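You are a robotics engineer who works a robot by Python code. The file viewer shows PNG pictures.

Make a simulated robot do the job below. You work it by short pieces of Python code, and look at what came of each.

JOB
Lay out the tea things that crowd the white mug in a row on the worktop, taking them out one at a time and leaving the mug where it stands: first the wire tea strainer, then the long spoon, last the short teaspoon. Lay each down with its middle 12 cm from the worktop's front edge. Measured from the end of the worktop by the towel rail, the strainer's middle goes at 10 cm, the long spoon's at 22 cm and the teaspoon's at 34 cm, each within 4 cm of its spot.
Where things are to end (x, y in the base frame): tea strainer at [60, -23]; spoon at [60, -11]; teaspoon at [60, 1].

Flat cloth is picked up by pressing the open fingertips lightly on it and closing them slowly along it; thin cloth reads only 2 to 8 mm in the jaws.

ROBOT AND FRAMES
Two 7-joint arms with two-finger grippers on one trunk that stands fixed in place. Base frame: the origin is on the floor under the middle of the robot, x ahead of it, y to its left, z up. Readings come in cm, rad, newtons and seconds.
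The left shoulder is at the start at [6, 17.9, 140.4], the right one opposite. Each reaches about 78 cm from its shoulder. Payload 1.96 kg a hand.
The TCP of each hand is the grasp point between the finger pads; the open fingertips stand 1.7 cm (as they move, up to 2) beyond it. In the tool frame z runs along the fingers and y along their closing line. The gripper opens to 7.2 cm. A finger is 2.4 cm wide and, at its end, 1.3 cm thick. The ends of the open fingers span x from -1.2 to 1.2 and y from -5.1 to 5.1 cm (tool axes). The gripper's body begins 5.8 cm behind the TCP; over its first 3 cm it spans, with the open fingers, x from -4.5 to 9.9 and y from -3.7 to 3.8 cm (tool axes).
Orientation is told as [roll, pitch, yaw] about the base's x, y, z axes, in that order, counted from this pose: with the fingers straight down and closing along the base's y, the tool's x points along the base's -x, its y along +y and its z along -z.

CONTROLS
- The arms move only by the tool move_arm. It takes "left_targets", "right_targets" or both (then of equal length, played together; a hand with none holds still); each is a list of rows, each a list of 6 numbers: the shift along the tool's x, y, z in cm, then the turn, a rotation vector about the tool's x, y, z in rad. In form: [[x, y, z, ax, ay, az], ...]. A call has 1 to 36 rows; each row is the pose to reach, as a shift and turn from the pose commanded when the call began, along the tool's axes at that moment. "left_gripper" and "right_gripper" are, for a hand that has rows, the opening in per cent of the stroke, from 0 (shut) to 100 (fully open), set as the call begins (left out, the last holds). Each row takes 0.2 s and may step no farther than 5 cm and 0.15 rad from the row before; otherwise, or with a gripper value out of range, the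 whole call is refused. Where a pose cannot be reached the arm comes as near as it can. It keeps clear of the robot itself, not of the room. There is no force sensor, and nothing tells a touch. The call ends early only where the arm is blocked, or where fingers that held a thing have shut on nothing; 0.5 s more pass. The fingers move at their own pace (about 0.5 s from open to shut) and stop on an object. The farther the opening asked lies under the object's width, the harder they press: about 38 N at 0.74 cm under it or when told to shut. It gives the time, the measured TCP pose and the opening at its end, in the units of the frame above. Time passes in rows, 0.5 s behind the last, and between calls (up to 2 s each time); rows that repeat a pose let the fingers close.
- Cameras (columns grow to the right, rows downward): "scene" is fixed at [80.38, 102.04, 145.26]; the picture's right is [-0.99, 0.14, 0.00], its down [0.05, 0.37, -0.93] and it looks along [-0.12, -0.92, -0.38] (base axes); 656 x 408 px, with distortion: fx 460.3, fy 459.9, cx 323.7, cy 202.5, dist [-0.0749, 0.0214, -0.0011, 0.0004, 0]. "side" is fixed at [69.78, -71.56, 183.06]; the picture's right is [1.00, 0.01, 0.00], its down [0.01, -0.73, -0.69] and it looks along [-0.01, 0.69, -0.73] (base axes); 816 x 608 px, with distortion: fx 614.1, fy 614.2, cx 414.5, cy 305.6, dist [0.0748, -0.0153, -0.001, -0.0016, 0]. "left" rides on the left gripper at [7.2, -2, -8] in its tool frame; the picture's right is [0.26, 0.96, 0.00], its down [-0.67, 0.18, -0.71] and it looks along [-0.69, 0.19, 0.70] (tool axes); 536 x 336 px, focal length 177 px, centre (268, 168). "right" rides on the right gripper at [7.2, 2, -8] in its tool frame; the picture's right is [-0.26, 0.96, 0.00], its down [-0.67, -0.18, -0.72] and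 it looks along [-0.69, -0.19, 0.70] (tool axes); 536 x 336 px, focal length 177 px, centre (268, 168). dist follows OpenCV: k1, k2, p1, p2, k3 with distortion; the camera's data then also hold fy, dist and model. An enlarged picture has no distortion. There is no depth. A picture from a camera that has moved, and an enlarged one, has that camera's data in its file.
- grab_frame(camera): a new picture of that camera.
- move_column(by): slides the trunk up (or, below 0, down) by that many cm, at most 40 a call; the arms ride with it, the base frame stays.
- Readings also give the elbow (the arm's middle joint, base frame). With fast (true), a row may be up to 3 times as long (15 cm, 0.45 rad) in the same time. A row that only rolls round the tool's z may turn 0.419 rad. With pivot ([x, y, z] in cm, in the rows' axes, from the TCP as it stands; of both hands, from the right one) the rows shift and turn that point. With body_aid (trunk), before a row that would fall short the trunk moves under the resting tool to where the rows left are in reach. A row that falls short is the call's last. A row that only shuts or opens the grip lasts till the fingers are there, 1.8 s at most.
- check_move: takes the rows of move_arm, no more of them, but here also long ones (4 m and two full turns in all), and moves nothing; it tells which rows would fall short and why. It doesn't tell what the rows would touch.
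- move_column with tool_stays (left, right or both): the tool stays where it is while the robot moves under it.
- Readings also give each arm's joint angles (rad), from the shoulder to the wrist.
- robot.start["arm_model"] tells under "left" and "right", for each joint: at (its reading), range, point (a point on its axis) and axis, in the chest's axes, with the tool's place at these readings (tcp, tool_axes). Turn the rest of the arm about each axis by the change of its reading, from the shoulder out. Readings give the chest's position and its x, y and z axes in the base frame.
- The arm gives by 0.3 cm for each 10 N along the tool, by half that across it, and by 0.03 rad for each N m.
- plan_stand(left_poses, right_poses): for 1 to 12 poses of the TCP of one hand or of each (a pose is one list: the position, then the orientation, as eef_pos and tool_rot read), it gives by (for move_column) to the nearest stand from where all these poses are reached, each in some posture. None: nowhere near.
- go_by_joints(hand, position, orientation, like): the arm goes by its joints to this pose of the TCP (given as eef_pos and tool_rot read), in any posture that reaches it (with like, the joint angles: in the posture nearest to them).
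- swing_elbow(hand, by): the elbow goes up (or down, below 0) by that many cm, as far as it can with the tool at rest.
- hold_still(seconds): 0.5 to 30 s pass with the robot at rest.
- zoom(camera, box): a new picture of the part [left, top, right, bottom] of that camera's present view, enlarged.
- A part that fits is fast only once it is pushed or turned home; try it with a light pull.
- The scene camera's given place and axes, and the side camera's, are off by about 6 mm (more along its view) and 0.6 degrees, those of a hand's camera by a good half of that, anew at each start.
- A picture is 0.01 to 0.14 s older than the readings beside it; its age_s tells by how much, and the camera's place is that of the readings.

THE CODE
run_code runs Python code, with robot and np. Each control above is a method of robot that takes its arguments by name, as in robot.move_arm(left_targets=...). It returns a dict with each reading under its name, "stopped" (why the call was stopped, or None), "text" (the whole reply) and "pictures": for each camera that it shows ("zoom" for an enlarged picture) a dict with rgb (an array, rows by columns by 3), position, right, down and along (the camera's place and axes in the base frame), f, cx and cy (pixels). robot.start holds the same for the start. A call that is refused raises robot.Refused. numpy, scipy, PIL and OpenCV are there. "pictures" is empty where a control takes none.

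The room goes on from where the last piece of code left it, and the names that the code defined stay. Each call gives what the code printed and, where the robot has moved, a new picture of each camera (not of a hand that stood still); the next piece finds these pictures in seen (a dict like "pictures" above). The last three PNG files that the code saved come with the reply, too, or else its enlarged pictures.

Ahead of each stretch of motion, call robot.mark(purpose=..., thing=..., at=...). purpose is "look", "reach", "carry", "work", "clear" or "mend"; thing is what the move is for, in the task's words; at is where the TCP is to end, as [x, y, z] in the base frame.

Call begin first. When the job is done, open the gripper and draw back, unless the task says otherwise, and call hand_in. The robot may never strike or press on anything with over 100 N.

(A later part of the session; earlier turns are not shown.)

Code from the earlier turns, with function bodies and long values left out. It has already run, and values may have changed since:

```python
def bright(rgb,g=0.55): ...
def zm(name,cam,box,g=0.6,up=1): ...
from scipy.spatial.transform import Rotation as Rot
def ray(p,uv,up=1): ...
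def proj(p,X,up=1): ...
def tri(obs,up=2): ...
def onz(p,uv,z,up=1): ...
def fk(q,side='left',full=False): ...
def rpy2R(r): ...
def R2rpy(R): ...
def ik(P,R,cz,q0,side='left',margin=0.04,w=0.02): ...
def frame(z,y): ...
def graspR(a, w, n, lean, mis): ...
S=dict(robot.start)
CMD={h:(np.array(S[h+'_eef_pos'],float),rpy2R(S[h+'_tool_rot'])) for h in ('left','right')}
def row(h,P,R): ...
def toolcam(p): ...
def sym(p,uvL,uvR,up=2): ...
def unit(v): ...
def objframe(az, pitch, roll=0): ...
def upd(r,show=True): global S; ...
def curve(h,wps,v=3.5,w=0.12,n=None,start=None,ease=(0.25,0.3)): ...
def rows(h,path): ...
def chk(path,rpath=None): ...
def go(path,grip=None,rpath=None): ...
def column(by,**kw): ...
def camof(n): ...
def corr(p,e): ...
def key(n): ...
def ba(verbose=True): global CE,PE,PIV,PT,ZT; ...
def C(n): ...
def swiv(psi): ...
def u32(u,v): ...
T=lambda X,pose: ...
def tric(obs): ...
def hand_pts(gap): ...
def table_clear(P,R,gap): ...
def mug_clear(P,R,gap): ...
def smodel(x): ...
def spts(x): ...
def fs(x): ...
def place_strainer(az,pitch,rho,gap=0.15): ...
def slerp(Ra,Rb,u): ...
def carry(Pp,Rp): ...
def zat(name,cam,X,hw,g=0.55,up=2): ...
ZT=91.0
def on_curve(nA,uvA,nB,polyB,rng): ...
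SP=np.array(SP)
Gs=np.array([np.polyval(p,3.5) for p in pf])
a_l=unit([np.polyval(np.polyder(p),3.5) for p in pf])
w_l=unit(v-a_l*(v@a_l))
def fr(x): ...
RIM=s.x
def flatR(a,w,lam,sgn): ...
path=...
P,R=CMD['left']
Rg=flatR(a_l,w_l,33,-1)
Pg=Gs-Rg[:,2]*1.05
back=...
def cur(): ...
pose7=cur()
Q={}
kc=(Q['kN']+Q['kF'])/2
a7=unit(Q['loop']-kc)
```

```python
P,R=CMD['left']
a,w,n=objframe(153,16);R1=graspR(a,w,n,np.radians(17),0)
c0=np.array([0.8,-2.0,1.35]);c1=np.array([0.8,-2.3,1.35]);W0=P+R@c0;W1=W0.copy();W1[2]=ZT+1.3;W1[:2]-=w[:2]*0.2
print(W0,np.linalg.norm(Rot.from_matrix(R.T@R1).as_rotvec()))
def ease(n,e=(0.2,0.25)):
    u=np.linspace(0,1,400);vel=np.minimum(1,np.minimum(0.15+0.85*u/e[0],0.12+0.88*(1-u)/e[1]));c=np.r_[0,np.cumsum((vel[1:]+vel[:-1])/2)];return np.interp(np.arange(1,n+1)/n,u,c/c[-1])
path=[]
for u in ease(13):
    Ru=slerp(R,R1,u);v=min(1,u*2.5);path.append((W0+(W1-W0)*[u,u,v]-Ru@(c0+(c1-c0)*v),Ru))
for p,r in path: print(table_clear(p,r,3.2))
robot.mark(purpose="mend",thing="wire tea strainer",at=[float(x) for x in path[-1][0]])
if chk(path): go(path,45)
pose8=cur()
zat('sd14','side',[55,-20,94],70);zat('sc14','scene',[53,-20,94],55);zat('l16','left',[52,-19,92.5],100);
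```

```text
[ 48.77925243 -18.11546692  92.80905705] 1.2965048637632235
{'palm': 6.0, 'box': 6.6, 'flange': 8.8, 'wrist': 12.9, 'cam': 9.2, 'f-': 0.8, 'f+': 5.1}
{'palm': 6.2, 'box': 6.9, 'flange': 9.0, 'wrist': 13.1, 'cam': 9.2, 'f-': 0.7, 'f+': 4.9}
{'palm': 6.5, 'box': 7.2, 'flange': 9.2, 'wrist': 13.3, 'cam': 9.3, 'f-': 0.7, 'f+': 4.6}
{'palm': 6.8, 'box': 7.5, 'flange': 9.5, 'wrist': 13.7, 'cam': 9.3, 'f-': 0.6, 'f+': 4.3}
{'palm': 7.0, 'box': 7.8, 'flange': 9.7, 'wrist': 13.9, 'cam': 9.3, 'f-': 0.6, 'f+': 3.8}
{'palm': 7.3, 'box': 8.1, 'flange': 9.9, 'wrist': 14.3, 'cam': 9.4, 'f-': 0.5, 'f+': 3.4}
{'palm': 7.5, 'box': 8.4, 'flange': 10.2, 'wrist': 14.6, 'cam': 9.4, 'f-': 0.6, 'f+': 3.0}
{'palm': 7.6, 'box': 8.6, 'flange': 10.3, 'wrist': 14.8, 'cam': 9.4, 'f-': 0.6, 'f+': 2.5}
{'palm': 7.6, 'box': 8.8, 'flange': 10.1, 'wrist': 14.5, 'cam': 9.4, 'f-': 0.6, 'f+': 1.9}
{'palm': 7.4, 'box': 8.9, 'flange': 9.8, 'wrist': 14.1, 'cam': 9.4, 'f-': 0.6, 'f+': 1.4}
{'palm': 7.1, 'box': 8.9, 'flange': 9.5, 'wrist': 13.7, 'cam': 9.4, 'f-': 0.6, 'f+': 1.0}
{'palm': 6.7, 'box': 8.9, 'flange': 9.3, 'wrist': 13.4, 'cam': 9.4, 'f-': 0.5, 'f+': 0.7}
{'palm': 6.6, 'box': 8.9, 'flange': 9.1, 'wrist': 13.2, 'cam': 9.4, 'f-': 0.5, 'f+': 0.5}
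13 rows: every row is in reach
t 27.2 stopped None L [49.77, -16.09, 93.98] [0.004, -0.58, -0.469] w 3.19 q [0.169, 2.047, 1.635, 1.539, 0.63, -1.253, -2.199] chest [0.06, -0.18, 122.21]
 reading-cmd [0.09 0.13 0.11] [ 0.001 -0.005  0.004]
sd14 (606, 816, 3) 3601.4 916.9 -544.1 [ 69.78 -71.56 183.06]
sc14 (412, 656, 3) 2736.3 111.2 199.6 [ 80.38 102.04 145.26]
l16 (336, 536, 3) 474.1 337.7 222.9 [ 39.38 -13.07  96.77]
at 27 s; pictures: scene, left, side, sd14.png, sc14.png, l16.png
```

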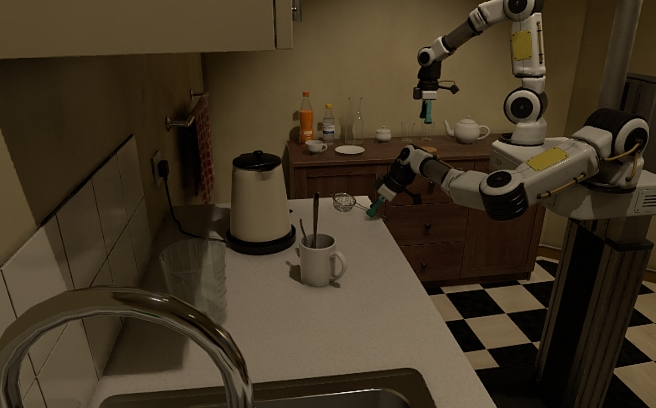

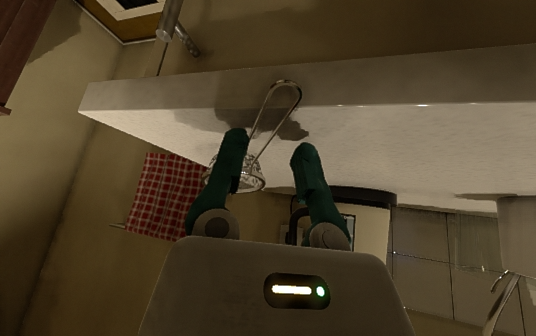

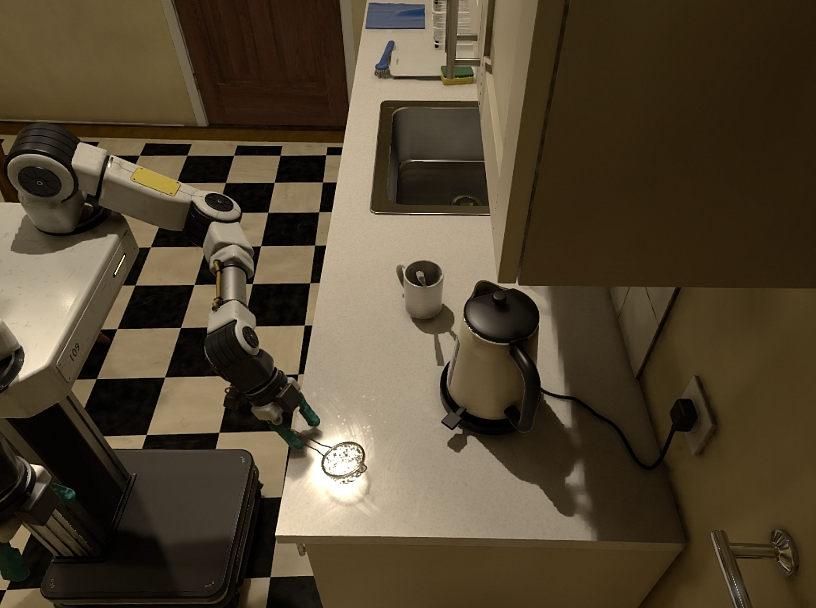

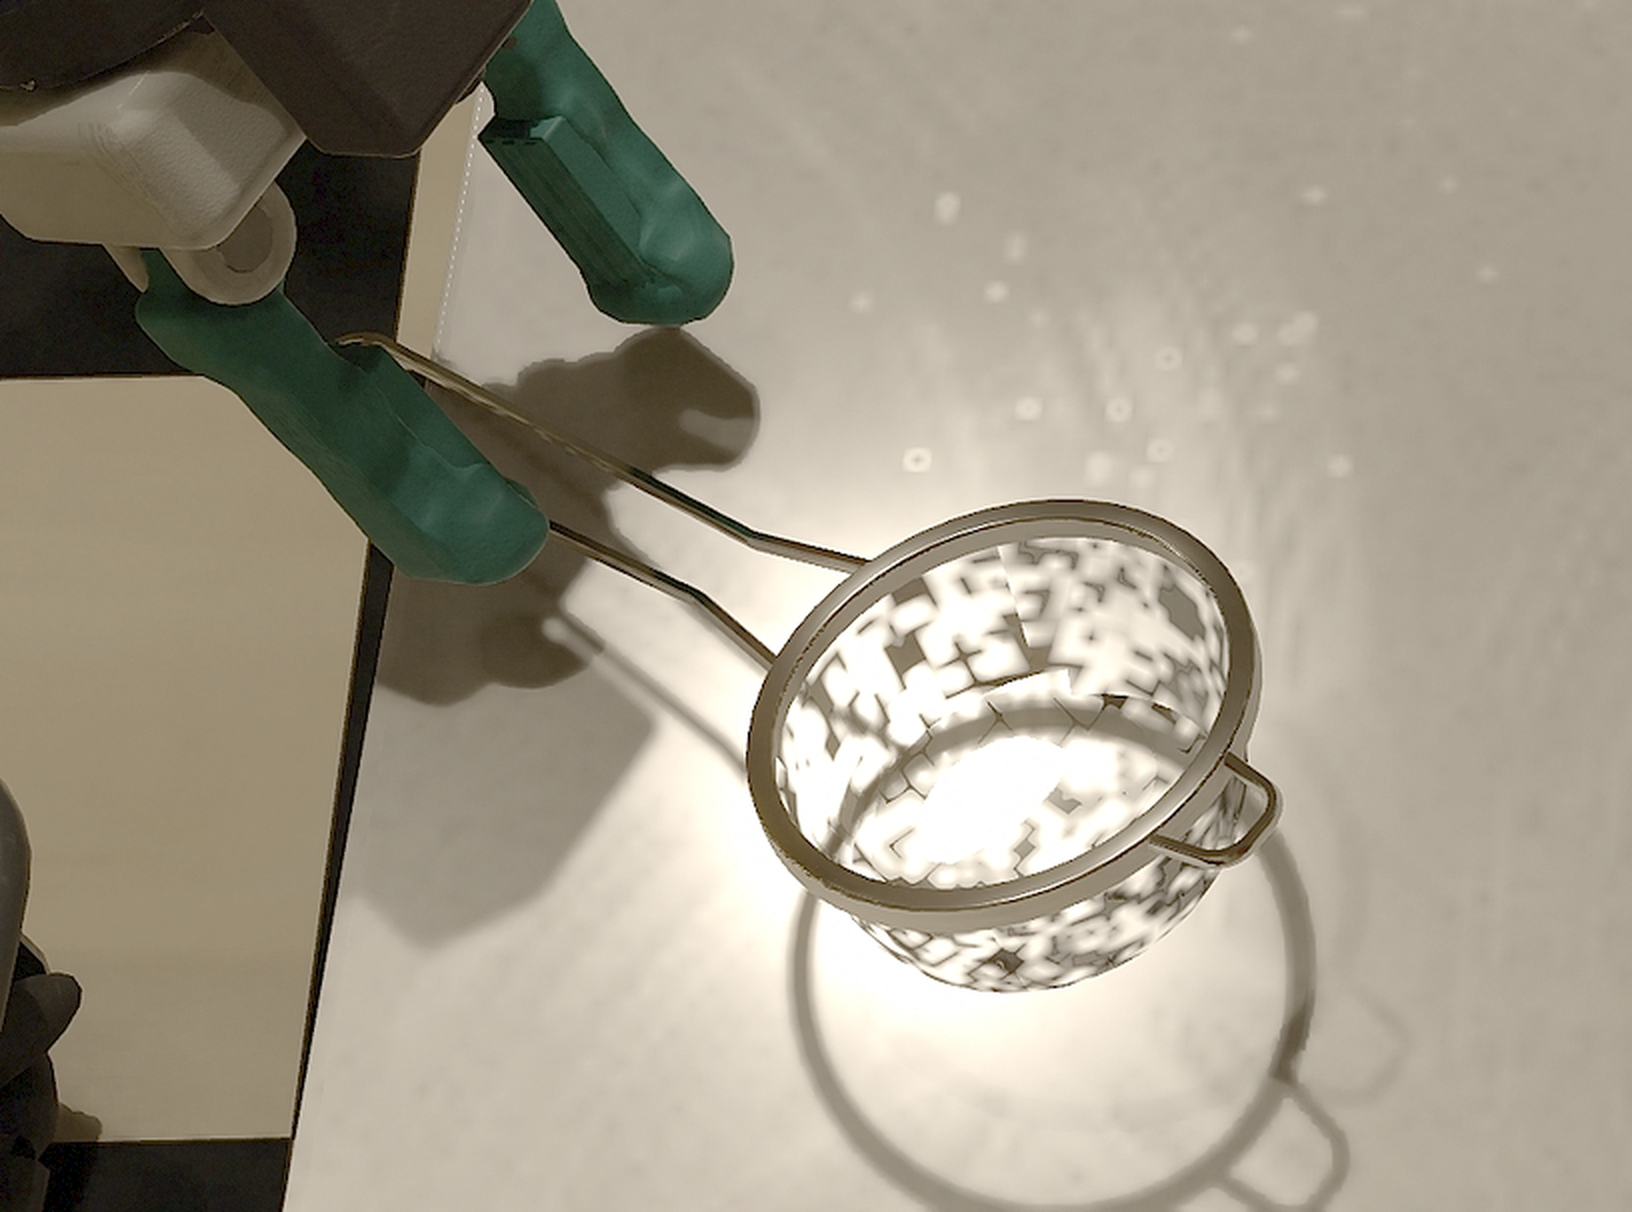

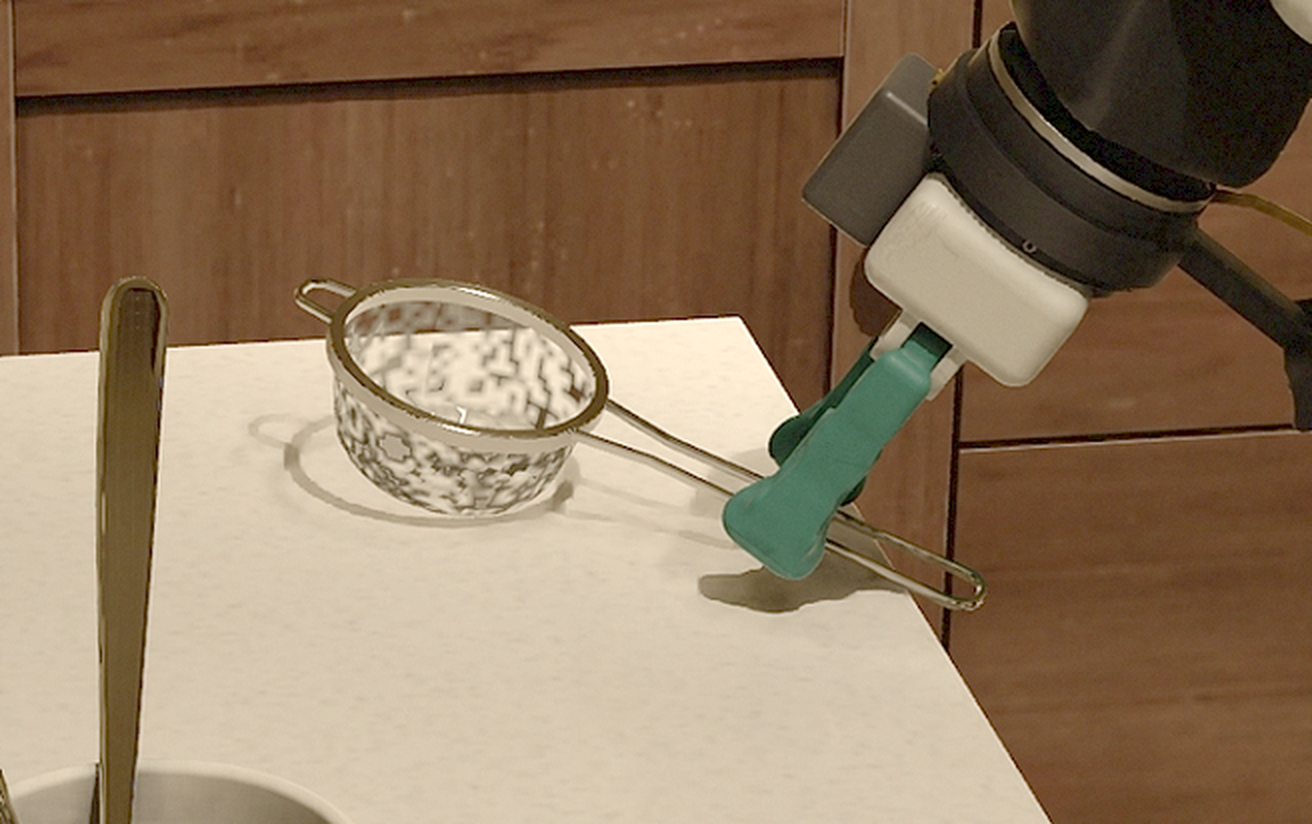

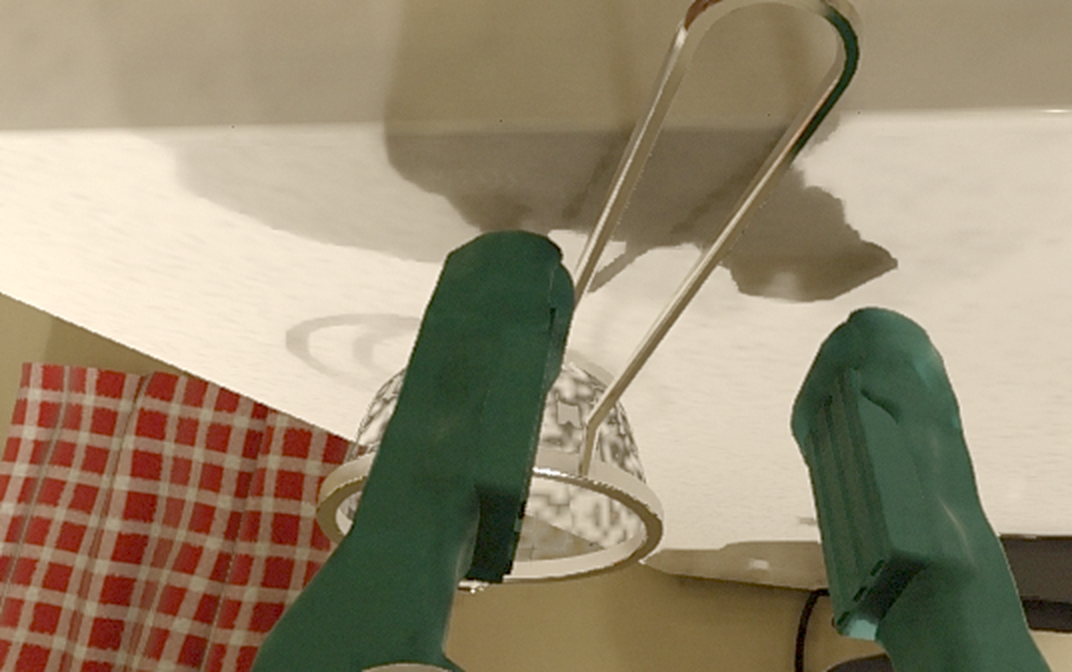

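```python
print(S['left_elbow'])
for k,o in {'kN':{'sd14':(697,596),'sc14':(668,442)},'kF':{'sd14':(752,541),'sc14':(648,459),'l16':(594,424)},'rN':{'sd14':(774,662),'sc14':(608,403)},'rF':{'sd14':(862,566),'sc14':(576,436),'l16':(585,475)},'loop':{'sd14':(1258,830),'sc14':(305,289)},'tip':{'sc14':(978,600),'l16':(790,-5)}}.items():
    Q[k],e=tric(o);print(k,Q[k].round(2),e,T(Q[k],pose8))
kc=(Q['kN']+Q['kF'])/2;a8=unit(Q['loop']-Q['tip']);az8=np.degrees(np.arctan2(-a8[1],-a8[0]));p8=np.degrees(np.arcsin(a8[2]));print(az8,p8,'ring',kc+a8*5.49)
a,w,n=objframe(az8,p8);Rg=graspR(a,w,n,np.radians(17),0);G=kc-a8*0.4;Pg=G-Rg[:,2]*1.0
off=pose8[0]-CMD['left'][0]
print(G,table_clear(Pg,Rg,1.3))
a,w,n=objframe(150,14.3);Rp=graspR(a,w,n,np.radians(17),0);Gp=np.array([60,-23,0])-a*2.1;Gp[2]=ZT+2.2;Pp=Gp-Rp[:,2]*1.0
print(Pg,Pp)
p1=curve('left',[(CMD['left'][0]+0.3*(Pg-pose8[0])-0.3*CMD['left'][1][:,1],slerp(CMD['left'][1],Rg,0.4)),(Pg-off*0.6,Rg)],v=1.3)
p2=curve('left',[((Pg+Pp)/2+[0,0,0.8],slerp(Rg,Rp,0.8)),(Pp-off*0.6,Rp)],start=p1[-1],v=1.5)
chk(p1+p2)
```

```text
[30.37, 18.8, 110.01]
kN [ 52.72 -19.69  93.19] [0.05, 0.05] [-3.13 -1.89  2.99]
kF [ 53.4  -18.77  93.15] [0.06, 0.06, 0.02] [-3.27 -0.76  3.13]
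rN [ 54.01 -21.03  93.76] [0.02, 0.02] [-4.9  -2.5   3.47]
rF [ 55.1  -19.43  93.66] [0.07, 0.09, 0.07] [-5.06 -0.59  3.69]
loop [ 61.12 -24.6   95.81] [0.01, 0.01] [-12.69  -2.48   6.11]
tip [ 46.1  -14.7   90.72] [0.0, 0.0] [ 5.05 -0.42  0.59]
146.61415987893332 15.804540546118558 ring [ 57.47496961 -22.13957456  94.66449033]
[ 52.74283467 -19.02098415  93.06031055] {'palm': 6.5, 'box': 9.0, 'flange': 8.2, 'wrist': 12.0, 'cam': 6.9, 'f-': 0.7, 'f+': 0.7}
[ 52.29046142 -18.72285934  93.90083422] [ 57.78777955 -21.72277393  94.05445883]
10 rows: every row is in reach
at 27 s; pictures: scene, side
```

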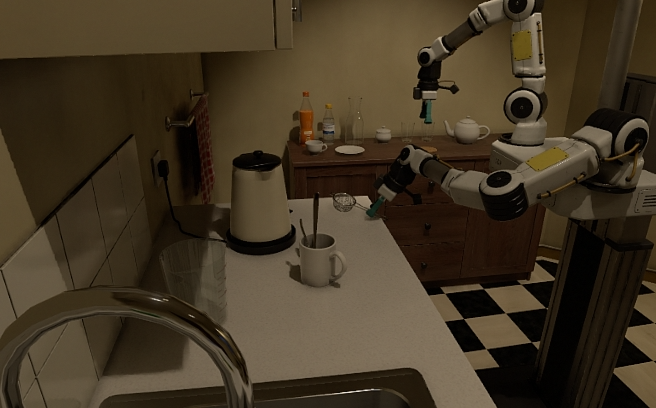

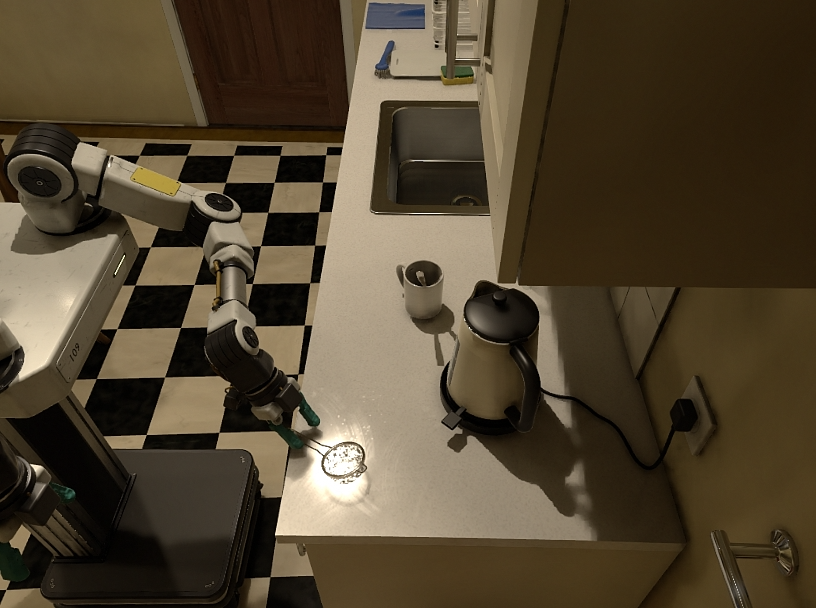

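```python
G=kc-a8*0.9;Pg=G-Rg[:,2]*0.9;print(table_clear(Pg,Rg,1.3))
P,R=CMD['left']
p1=curve('left',[(P+0.2*(Pg-pose8[0])-0.6*R[:,1],slerp(R,Rg,0.4)),(Pg-off*0.6,Rg)],v=1.2)
robot.mark(purpose="mend",thing="wire tea strainer",at=[float(x) for x in Pg])
if chk(p1):
    go(p1)
    go([p1[-1]],9)
pose9=cur()
zat('sd15','side',[55,-20,94],70);zat('sc15','scene',[53,-20,94],55);zat('l17','left',[53,-19,92.5],120);
```

```text
{'palm': 6.3, 'box': 8.7, 'flange': 8.1, 'wrist': 11.9, 'cam': 7.0, 'f-': 0.4, 'f+': 0.4}
4 rows: every row is in reach
t 28.5 stopped None L [51.85, -18.7, 93.78] [-0.004, -0.573, -0.578] w 3.19 q [0.066, 2.002, 1.667, 1.353, 0.742, -1.133, -2.363] chest [0.06, -0.2, 122.22]
 reading-cmd [-0.03 -0.14  0.17] [-0.003  0.001  0.003]
t 29.3 stopped None L [51.87, -18.68, 93.75] [-0.004, -0.571, -0.578] w 1.8 q [0.065, 2.0, 1.667, 1.351, 0.744, -1.133, -2.365] chest [0.06, -0.2, 122.22]
 reading-cmd [-0.01 -0.12  0.14] [-0.002  0.003  0.003]
sd15 (606, 816, 3) 3601.4 916.9 -544.1 [ 69.78 -71.56 183.06]
sc15 (412, 656, 3) 2736.3 111.2 199.6 [ 80.38 102.04 145.26]
l17 (336, 536, 3) 395.1 265.8 212.7 [ 42.15 -14.47  96.52]
at 29 s; pictures: scene, left, side, sd15.png, sc15.png, l17.png
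```

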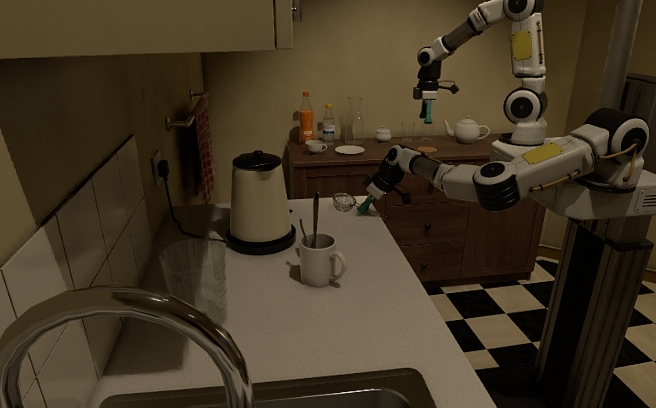

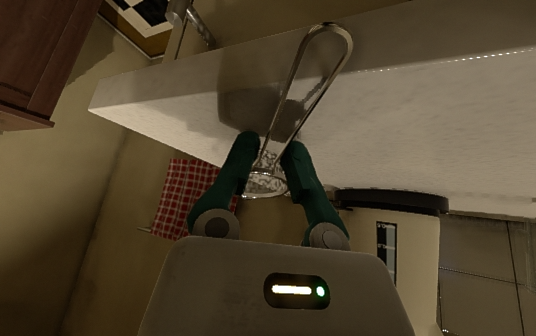

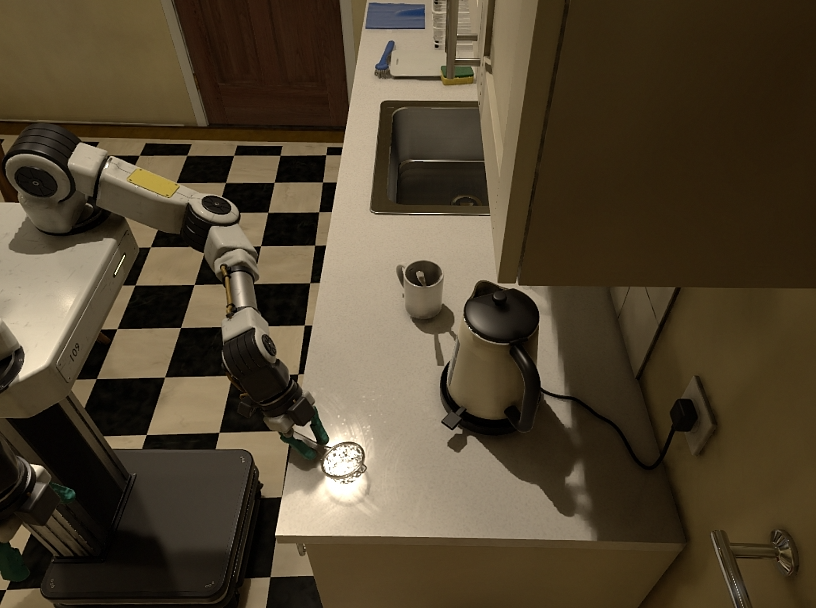

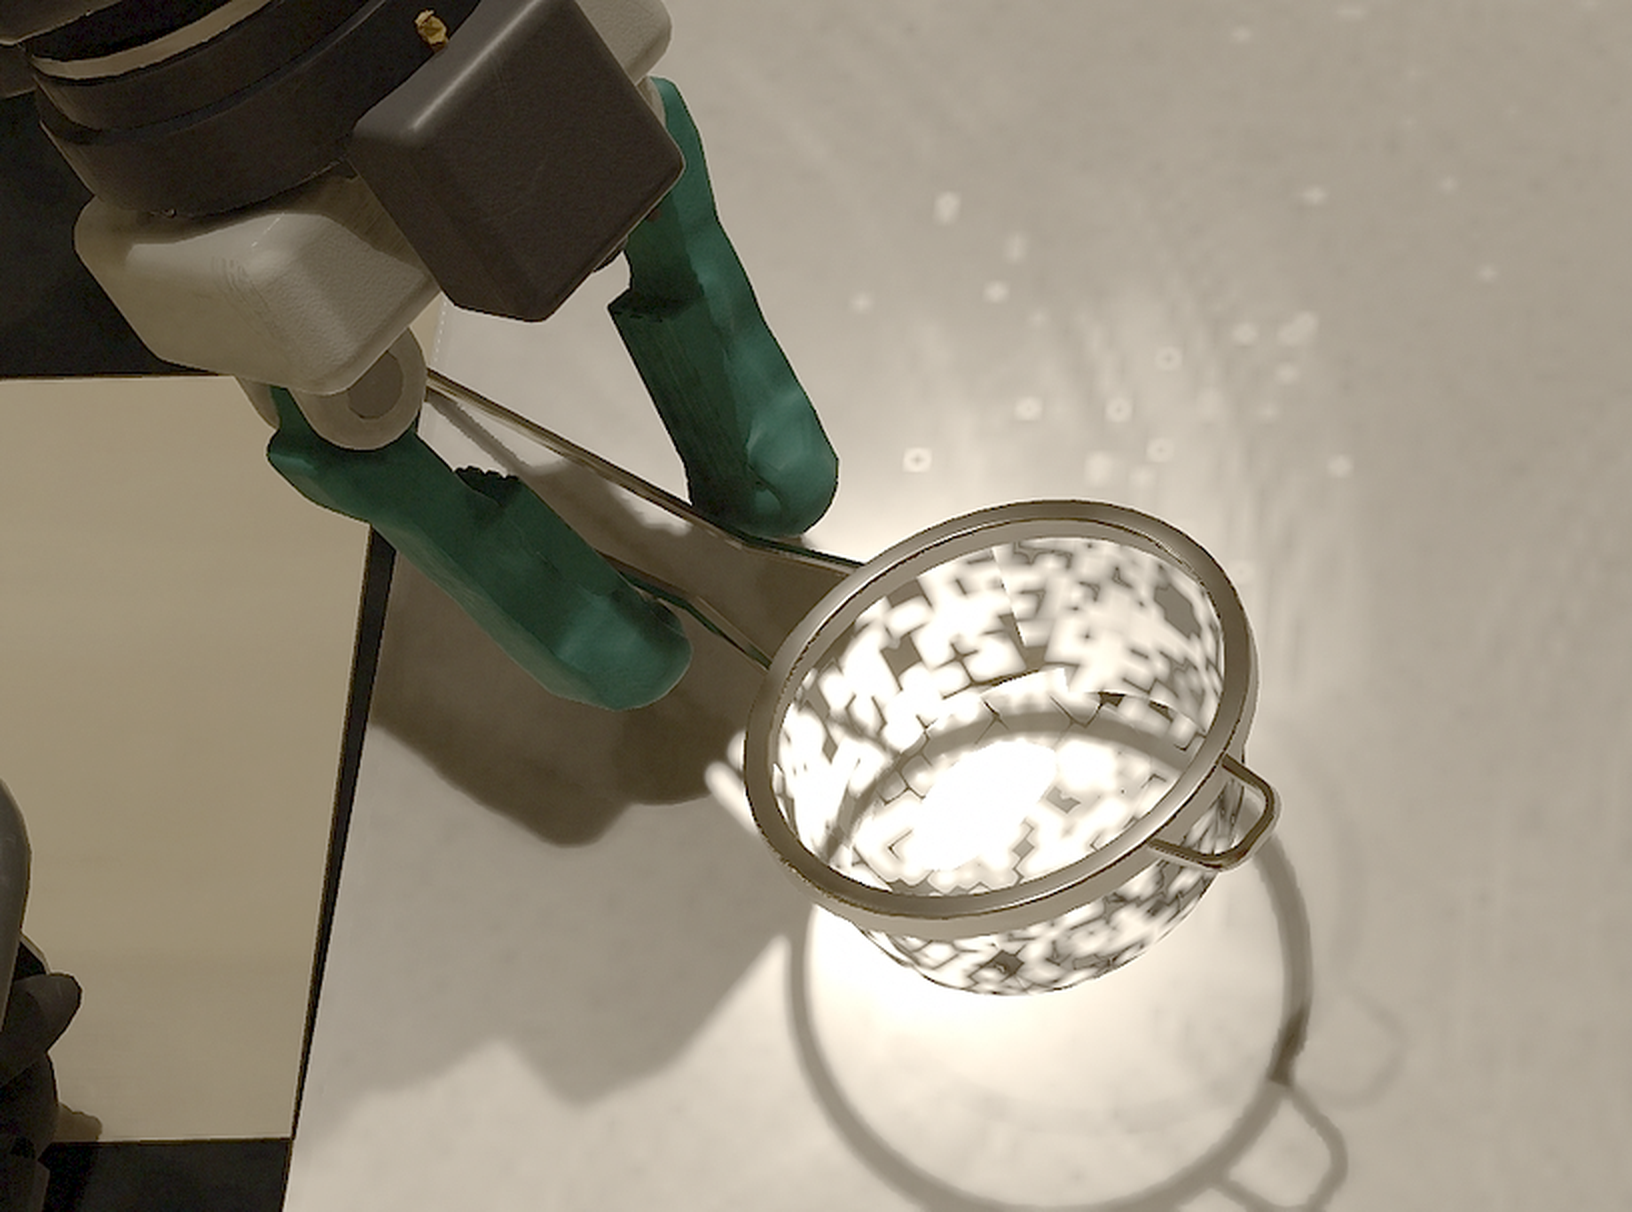

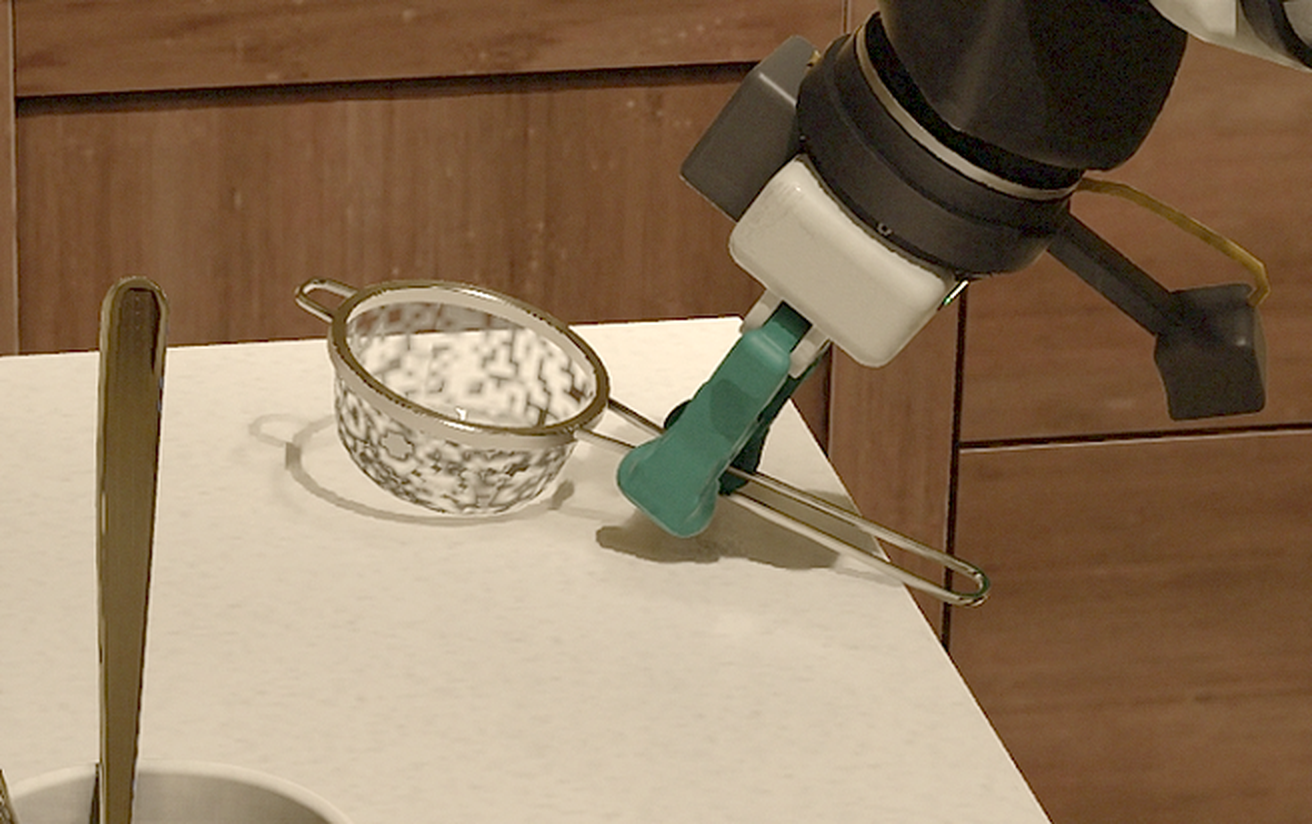

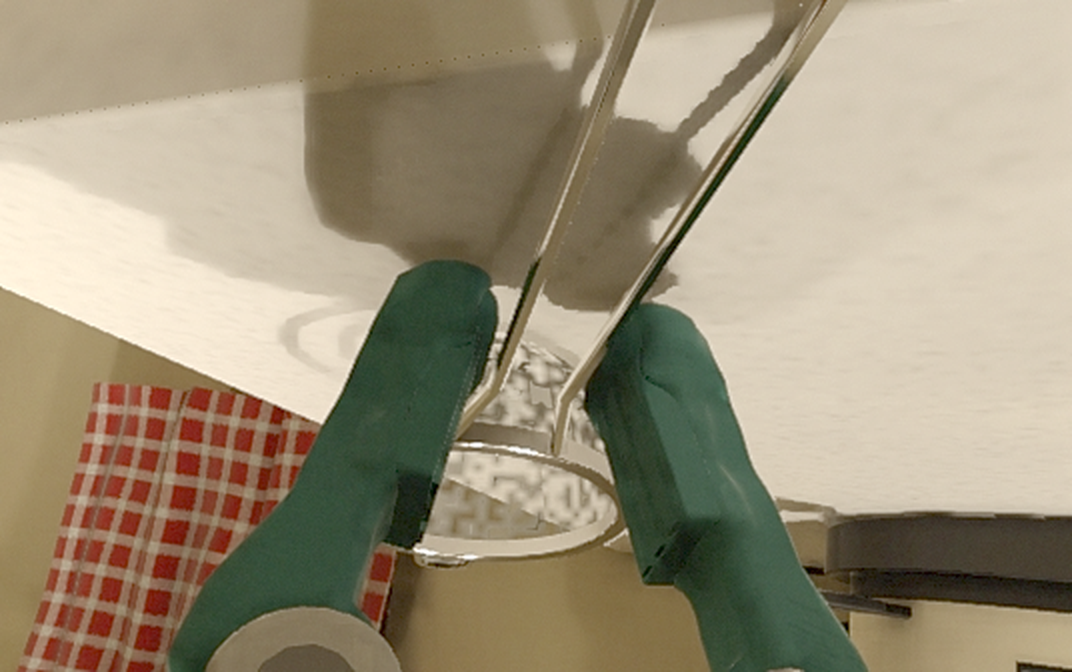

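```python
a,w,n=objframe(150,14.6);Rp=graspR(a,w,n,np.radians(17),0);Gp=np.array([60,-23,0])-a*2.7;Gp[2]=93.12;Pp=Gp-Rp[:,2]*0.9-off*0.6
P,R=CMD['left']
p2=curve('left',[(P+0.12*(Pp-P)+[0,0,0.8],slerp(R,Rp,0.3)),(P+0.85*(Pp-P)+[0,0,0.8],slerp(R,Rp,0.95)),(Pp,Rp)],v=1.5)
robot.mark(purpose="mend",thing="wire tea strainer",at=[float(x) for x in Pp])
if chk(p2):
    r=go(p2)
    if not r['stopped'] and r['left_gripper_width']>1.5:
        robot.mark(purpose="clear",thing="wire tea strainer",at=[float(x) for x in Pp+[-2,1,5]])
        go([p2[-1]],42)
zat('sd16','side',[58,-21,94],70);zat('sc16','scene',[57,-23,94],55);
```

```text
7 rows: every row is in reach
t 31.0 stopped None L [57.21, -21.45, 94.0] [-0.002, -0.553, -0.522] w 1.8 q [-0.211, 1.906, 1.751, 0.859, 0.883, -1.016, -2.503] chest [0.24, -0.14, 122.31]
 reading-cmd [-0.06  0.08  0.18] [-0.002 -0.     0.001]
t 32.0 stopped None L [57.22, -21.44, 93.99] [-0.002, -0.553, -0.522] w 3.03 q [-0.213, 1.906, 1.751, 0.855, 0.883, -1.016, -2.505] chest [0.24, -0.12, 122.31]
 reading-cmd [-0.05  0.09  0.17] [-0.002 -0.     0.001]
sd16 (606, 816, 3) 3599.3 812.2 -578.8 [ 69.78 -71.56 183.06]
sc16 (412, 656, 3) 2736.4 200.9 217.4 [ 80.38 102.04 145.26]
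at 32 s; pictures: scene, left, side, sd16.png, sc16.png
```

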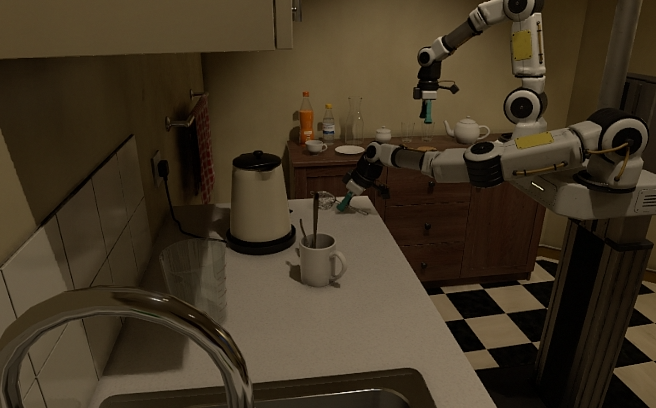

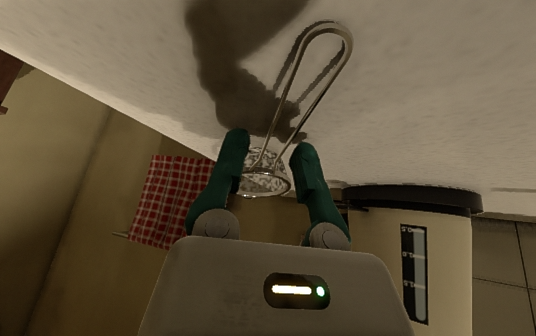

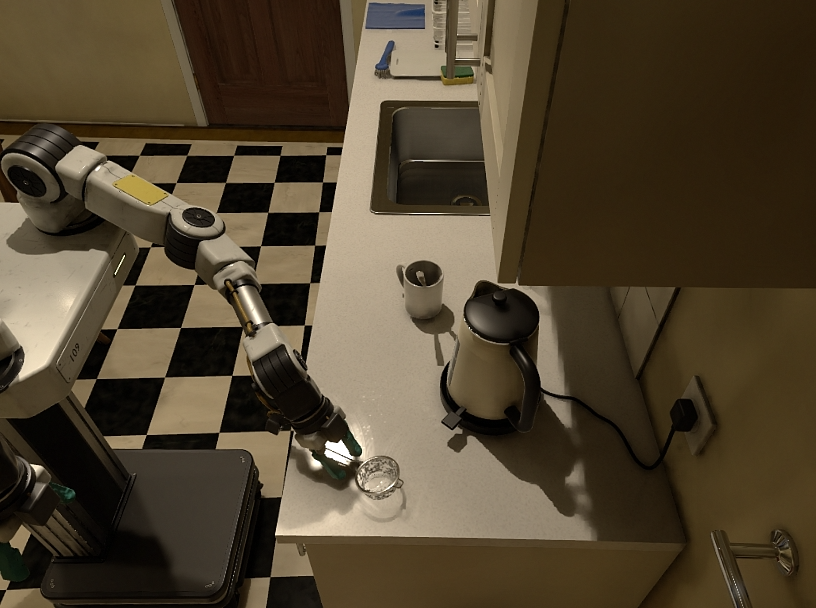

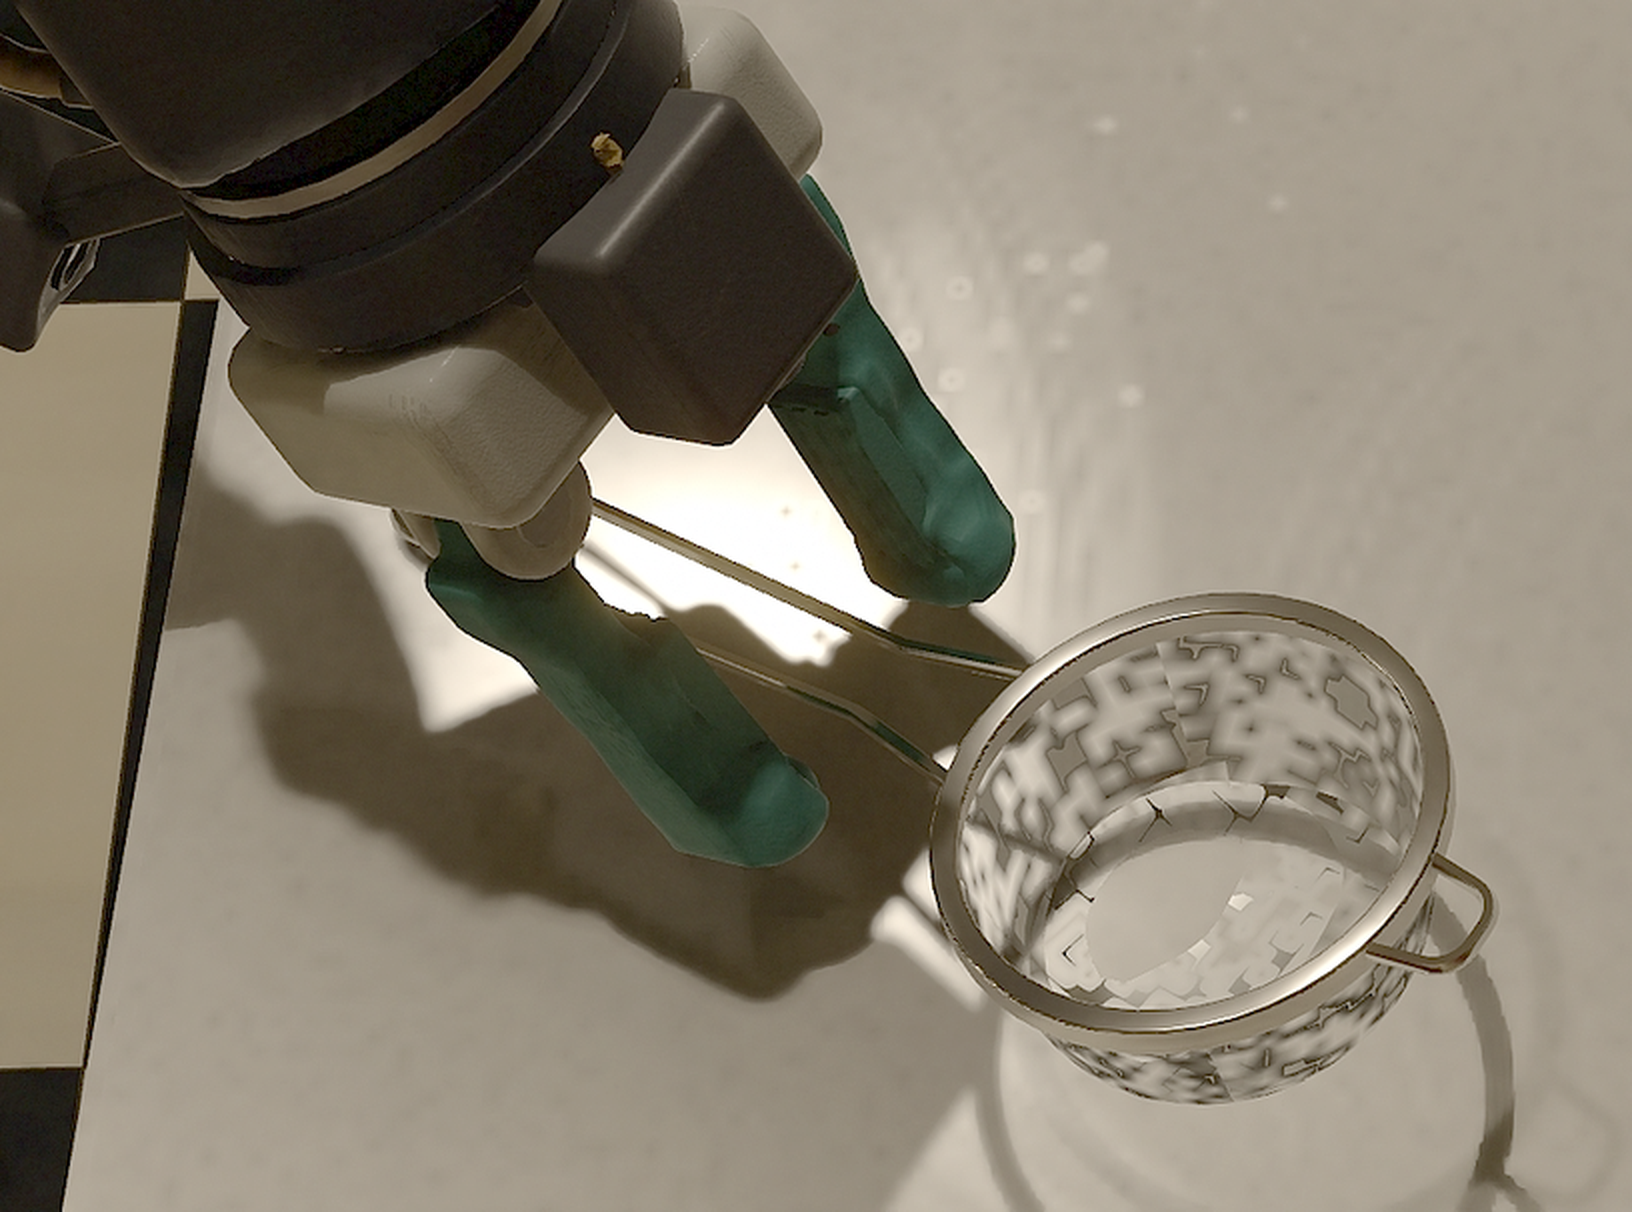

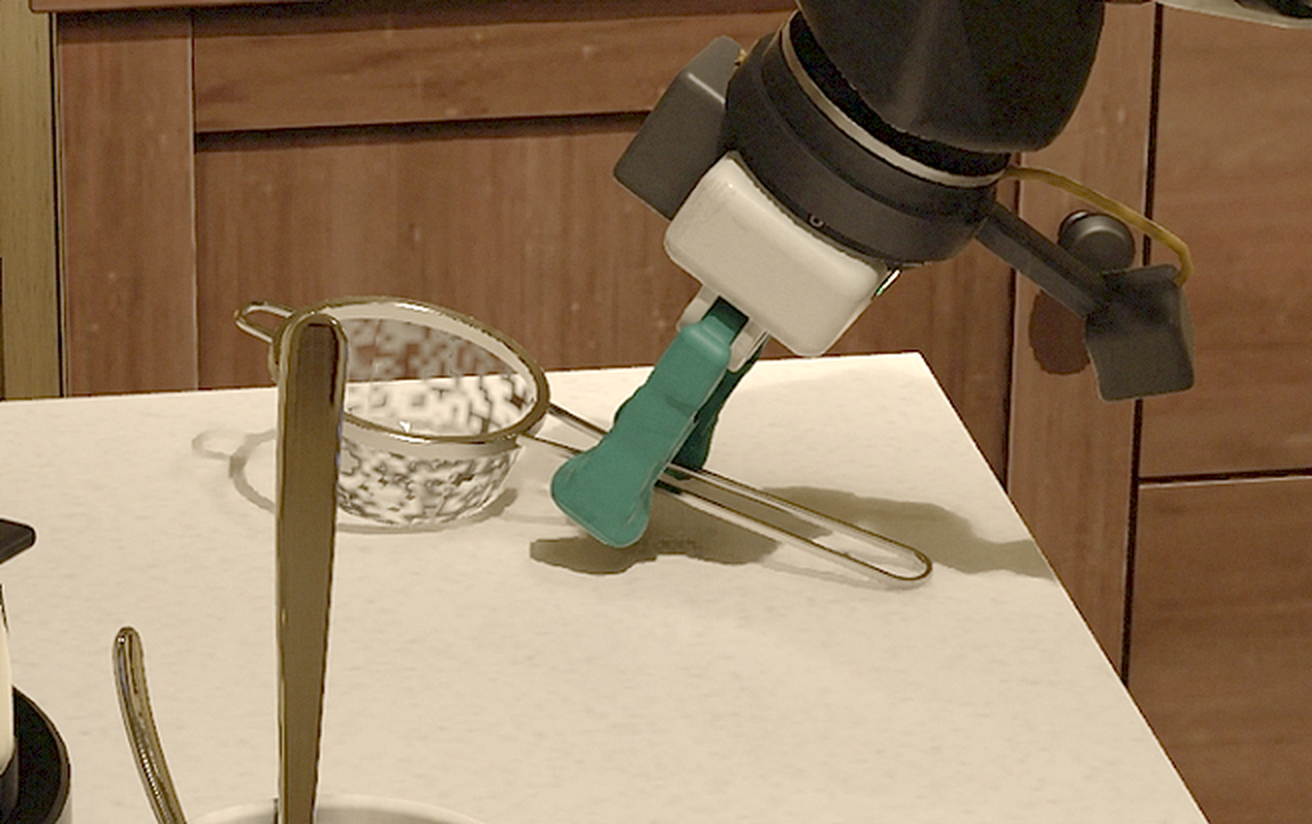

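```python
def spoon_place_R(az,pitch,rho,side,lam,sgn):
    # side +1: the hand comes from the az+ side (like the strainer); w points down by rho
    a,w0,n0=objframe(az,pitch);r=np.radians(rho);w=side*w0*np.cos(r)-n0*np.sin(r)
    return flatR(a,w,lam,sgn),a,w
P,R=CMD['left'];lam=28
Rg=flatR(a_l,w_l,lam,-1);Pg=Gs-Rg[:,2]*1.05;Ppre=Pg-Rg[:,2]*3.0
def rollpath(Ra,Rb,us,way):
    # swing the finger axis the short way, and roll about it in the given sense
    ax=np.cross(Ra[:,2],Rb[:,2]);ang=np.arctan2(np.linalg.norm(ax),Ra[:,2]@Rb[:,2]);ax=unit(ax)
    M=(Rot.from_rotvec(ax*ang).as_matrix()@Ra).T@Rb;tw=np.arctan2(M[1,0],M[0,0])
    if way*tw<0: tw+=way*2*np.pi
    return [Rot.from_rotvec(ax*ang*u).as_matrix()@Ra@Rot.from_rotvec([0,0,tw*u]).as_matrix() for u in us],ang,tw
for side in (1,-1):
  Rp,a,w=spoon_place_R(150,-3,65,side,lam,-1);Gp=np.array([60,-11,92.6])-a*6.5;Pp=Gp-Rp[:,2]*1.05
  for way in (1,-1):
    Rs,ang,tw=rollpath(Rg,Rp,(0.25,0.5,0.75,1),way)
    Pl=Pg+[0,-2,12];path=[(P+[-2,1.5,6],R),(Ppre,Rg),(Pg,Rg),(Pl,Rg)]+[(Pl+(Pp+[0,0,6]-Pl)*u,Ru) for u,Ru in zip((0.25,0.5,0.75,1),Rs)]+[(Pp,Rp)]
    print('side',side,'way',way,'tool y up',Rp[2,1].round(2),round(ang,2),round(tw,2),Rot.from_matrix(Rg.T@Rp).magnitude().round(2));chk(path)
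```

```text
Traceback (most recent call last):
  File "code40", line 19, in <module>
    print('side',side,'way',way,'tool y up',Rp[2,1].round(2),round(ang,2),round(tw,2),Rot.from_matrix(Rg.T@Rp).magnitude().round(2));chk(path)
                                                                                      ^^^^^^^^^^^^^^^^^^^^^^^^^^^^^^^^^^^^^^^^^^
AttributeError: 'float' object has no attribute 'round'
at 32 s; pictures: none, as the robot has not moved
```

```python
for side in (1,-1):
  Rp,a,w=spoon_place_R(150,-3,65,side,lam,-1);Gp=np.array([60,-11,92.6])-a*6.5;Pp=Gp-Rp[:,2]*1.05
  for way in (1,-1):
    Rs,ang,tw=rollpath(Rg,Rp,(0.25,0.5,0.75,1),way)
    Pl=Pg+[0,-2,12];path=[(P+[-2,1.5,6],R),(Ppre,Rg),(Pg,Rg),(Pl,Rg)]+[(Pl+(Pp+[0,0,6]-Pl)*u,Ru) for u,Ru in zip((0.25,0.5,0.75,1),Rs)]+[(Pp,Rp)]
    print('side',side,'way',way,'tool y up',Rp[2,1].round(2),round(ang,2),round(tw,2),round(Rot.from_matrix(Rg.T@Rp).magnitude(),2));chk(path)
```

```text
side 1 way 1 tool y up -0.42 0.63 3.45 2.85
9 rows: every row is in reach
side 1 way -1 tool y up -0.42 0.63 -2.83 2.85
9 rows: every row is in reach
side -1 way 1 tool y up 0.42 1.23 2.79 2.85
9 rows: every row is in reach
side -1 way -1 tool y up 0.42 1.23 -3.49 2.85
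9 rows: every row is in reach
at 32 s; pictures: scene, side
```

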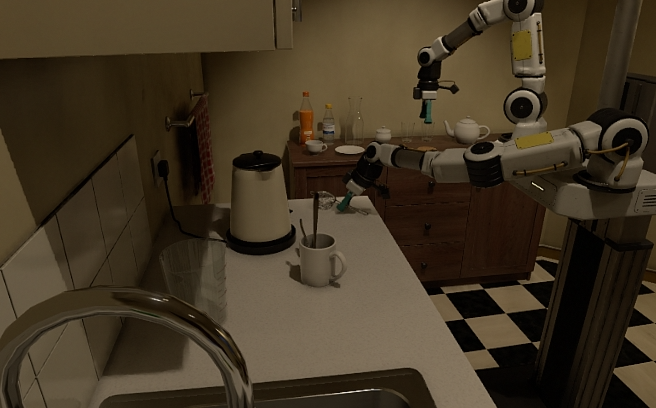

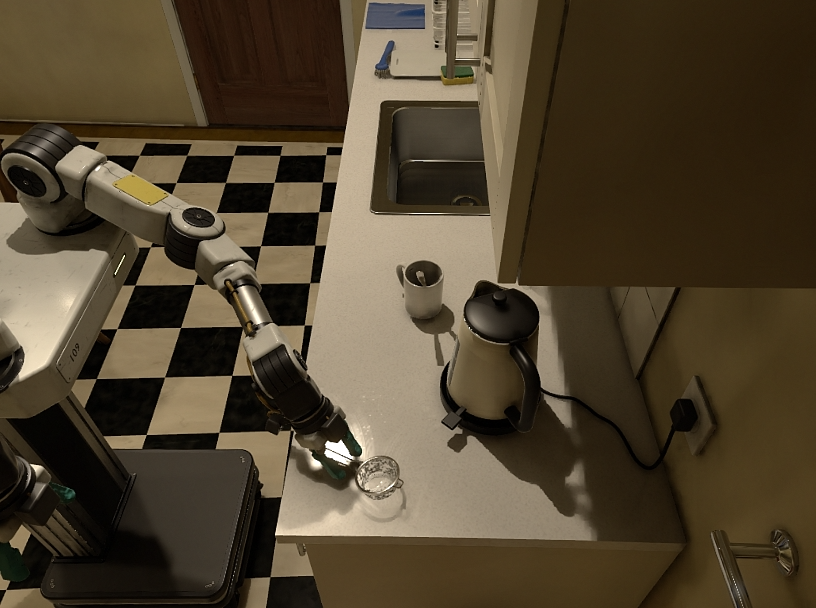

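```python
P,R=CMD['left']
path=curve('left',[(P+[-0.9,0.55,3.2],slerp(R,Rg,0.03)),([56.3,-11,103.5],slerp(R,Rg,0.4)),(Ppre-Rg[:,2]*4.5+[0,-1.5,-0.8],slerp(R,Rg,0.92)),(Ppre,Rg)],v=3.8)
print([ (min(table_clear(p,r,3).values()),min(mug_clear(p,r,3).values())) for p,r in path])
robot.mark(purpose="reach",thing="long spoon",at=[float(x) for x in Pg])
if chk(path): go(path)
print(S['left_elbow'])
pose10=cur()
zat('sd17','side',[67,9,105],60);zat('sc17','scene',[67,9,104],55);zat('l18','left',Gs,130)
print(T(Gs,pose10),proj(C('l18'),SP,2).round())
```

```text
[(1.4, 29.8), (3.1, 30.3), (5.4, 29.6), (7.3, 27.8), (8.8, 24.7), (10.0, 21.7), (11.1, 18.7), (11.3, 15.8), (11.1, 12.9), (10.8, 10.3), (10.3, 8.2), (9.7, 6.7), (9.3, 5.9), (9.0, 5.5)]
14 rows: every row is in reach
t 35.9 stopped None L [65.67, 7.82, 106.9] [0.974, -0.95, -0.862] w 3.03 q [0.59, 1.745, 1.447, 1.627, 0.131, -1.239, -2.098] chest [0.26, -0.1, 122.28]
 reading-cmd [-0.09  0.14  0.04] [-0.001 -0.001  0.002]
[30.05, 29.51, 117.3]
sd17 (606, 816, 3) 4180.6 472.2 486.9 [ 69.78 -71.56 183.06]
sc17 (412, 656, 3) 2736.4 308.4 134.1 [ 80.38 102.04 145.26]
l18 (336, 536, 3) 364.7 274.2 257.7 [ 55.53   7.86 102.69]
[-0.06 -0.15  4.13] [[527. 526.]
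 [534. 443.]
 [548. 357.]
 [570. 272.]
 [602. 172.]
 [638.  58.]
 [673. -61.]]
at 36 s; pictures: scene, left, side, sd17.png, sc17.png, l18.png
```

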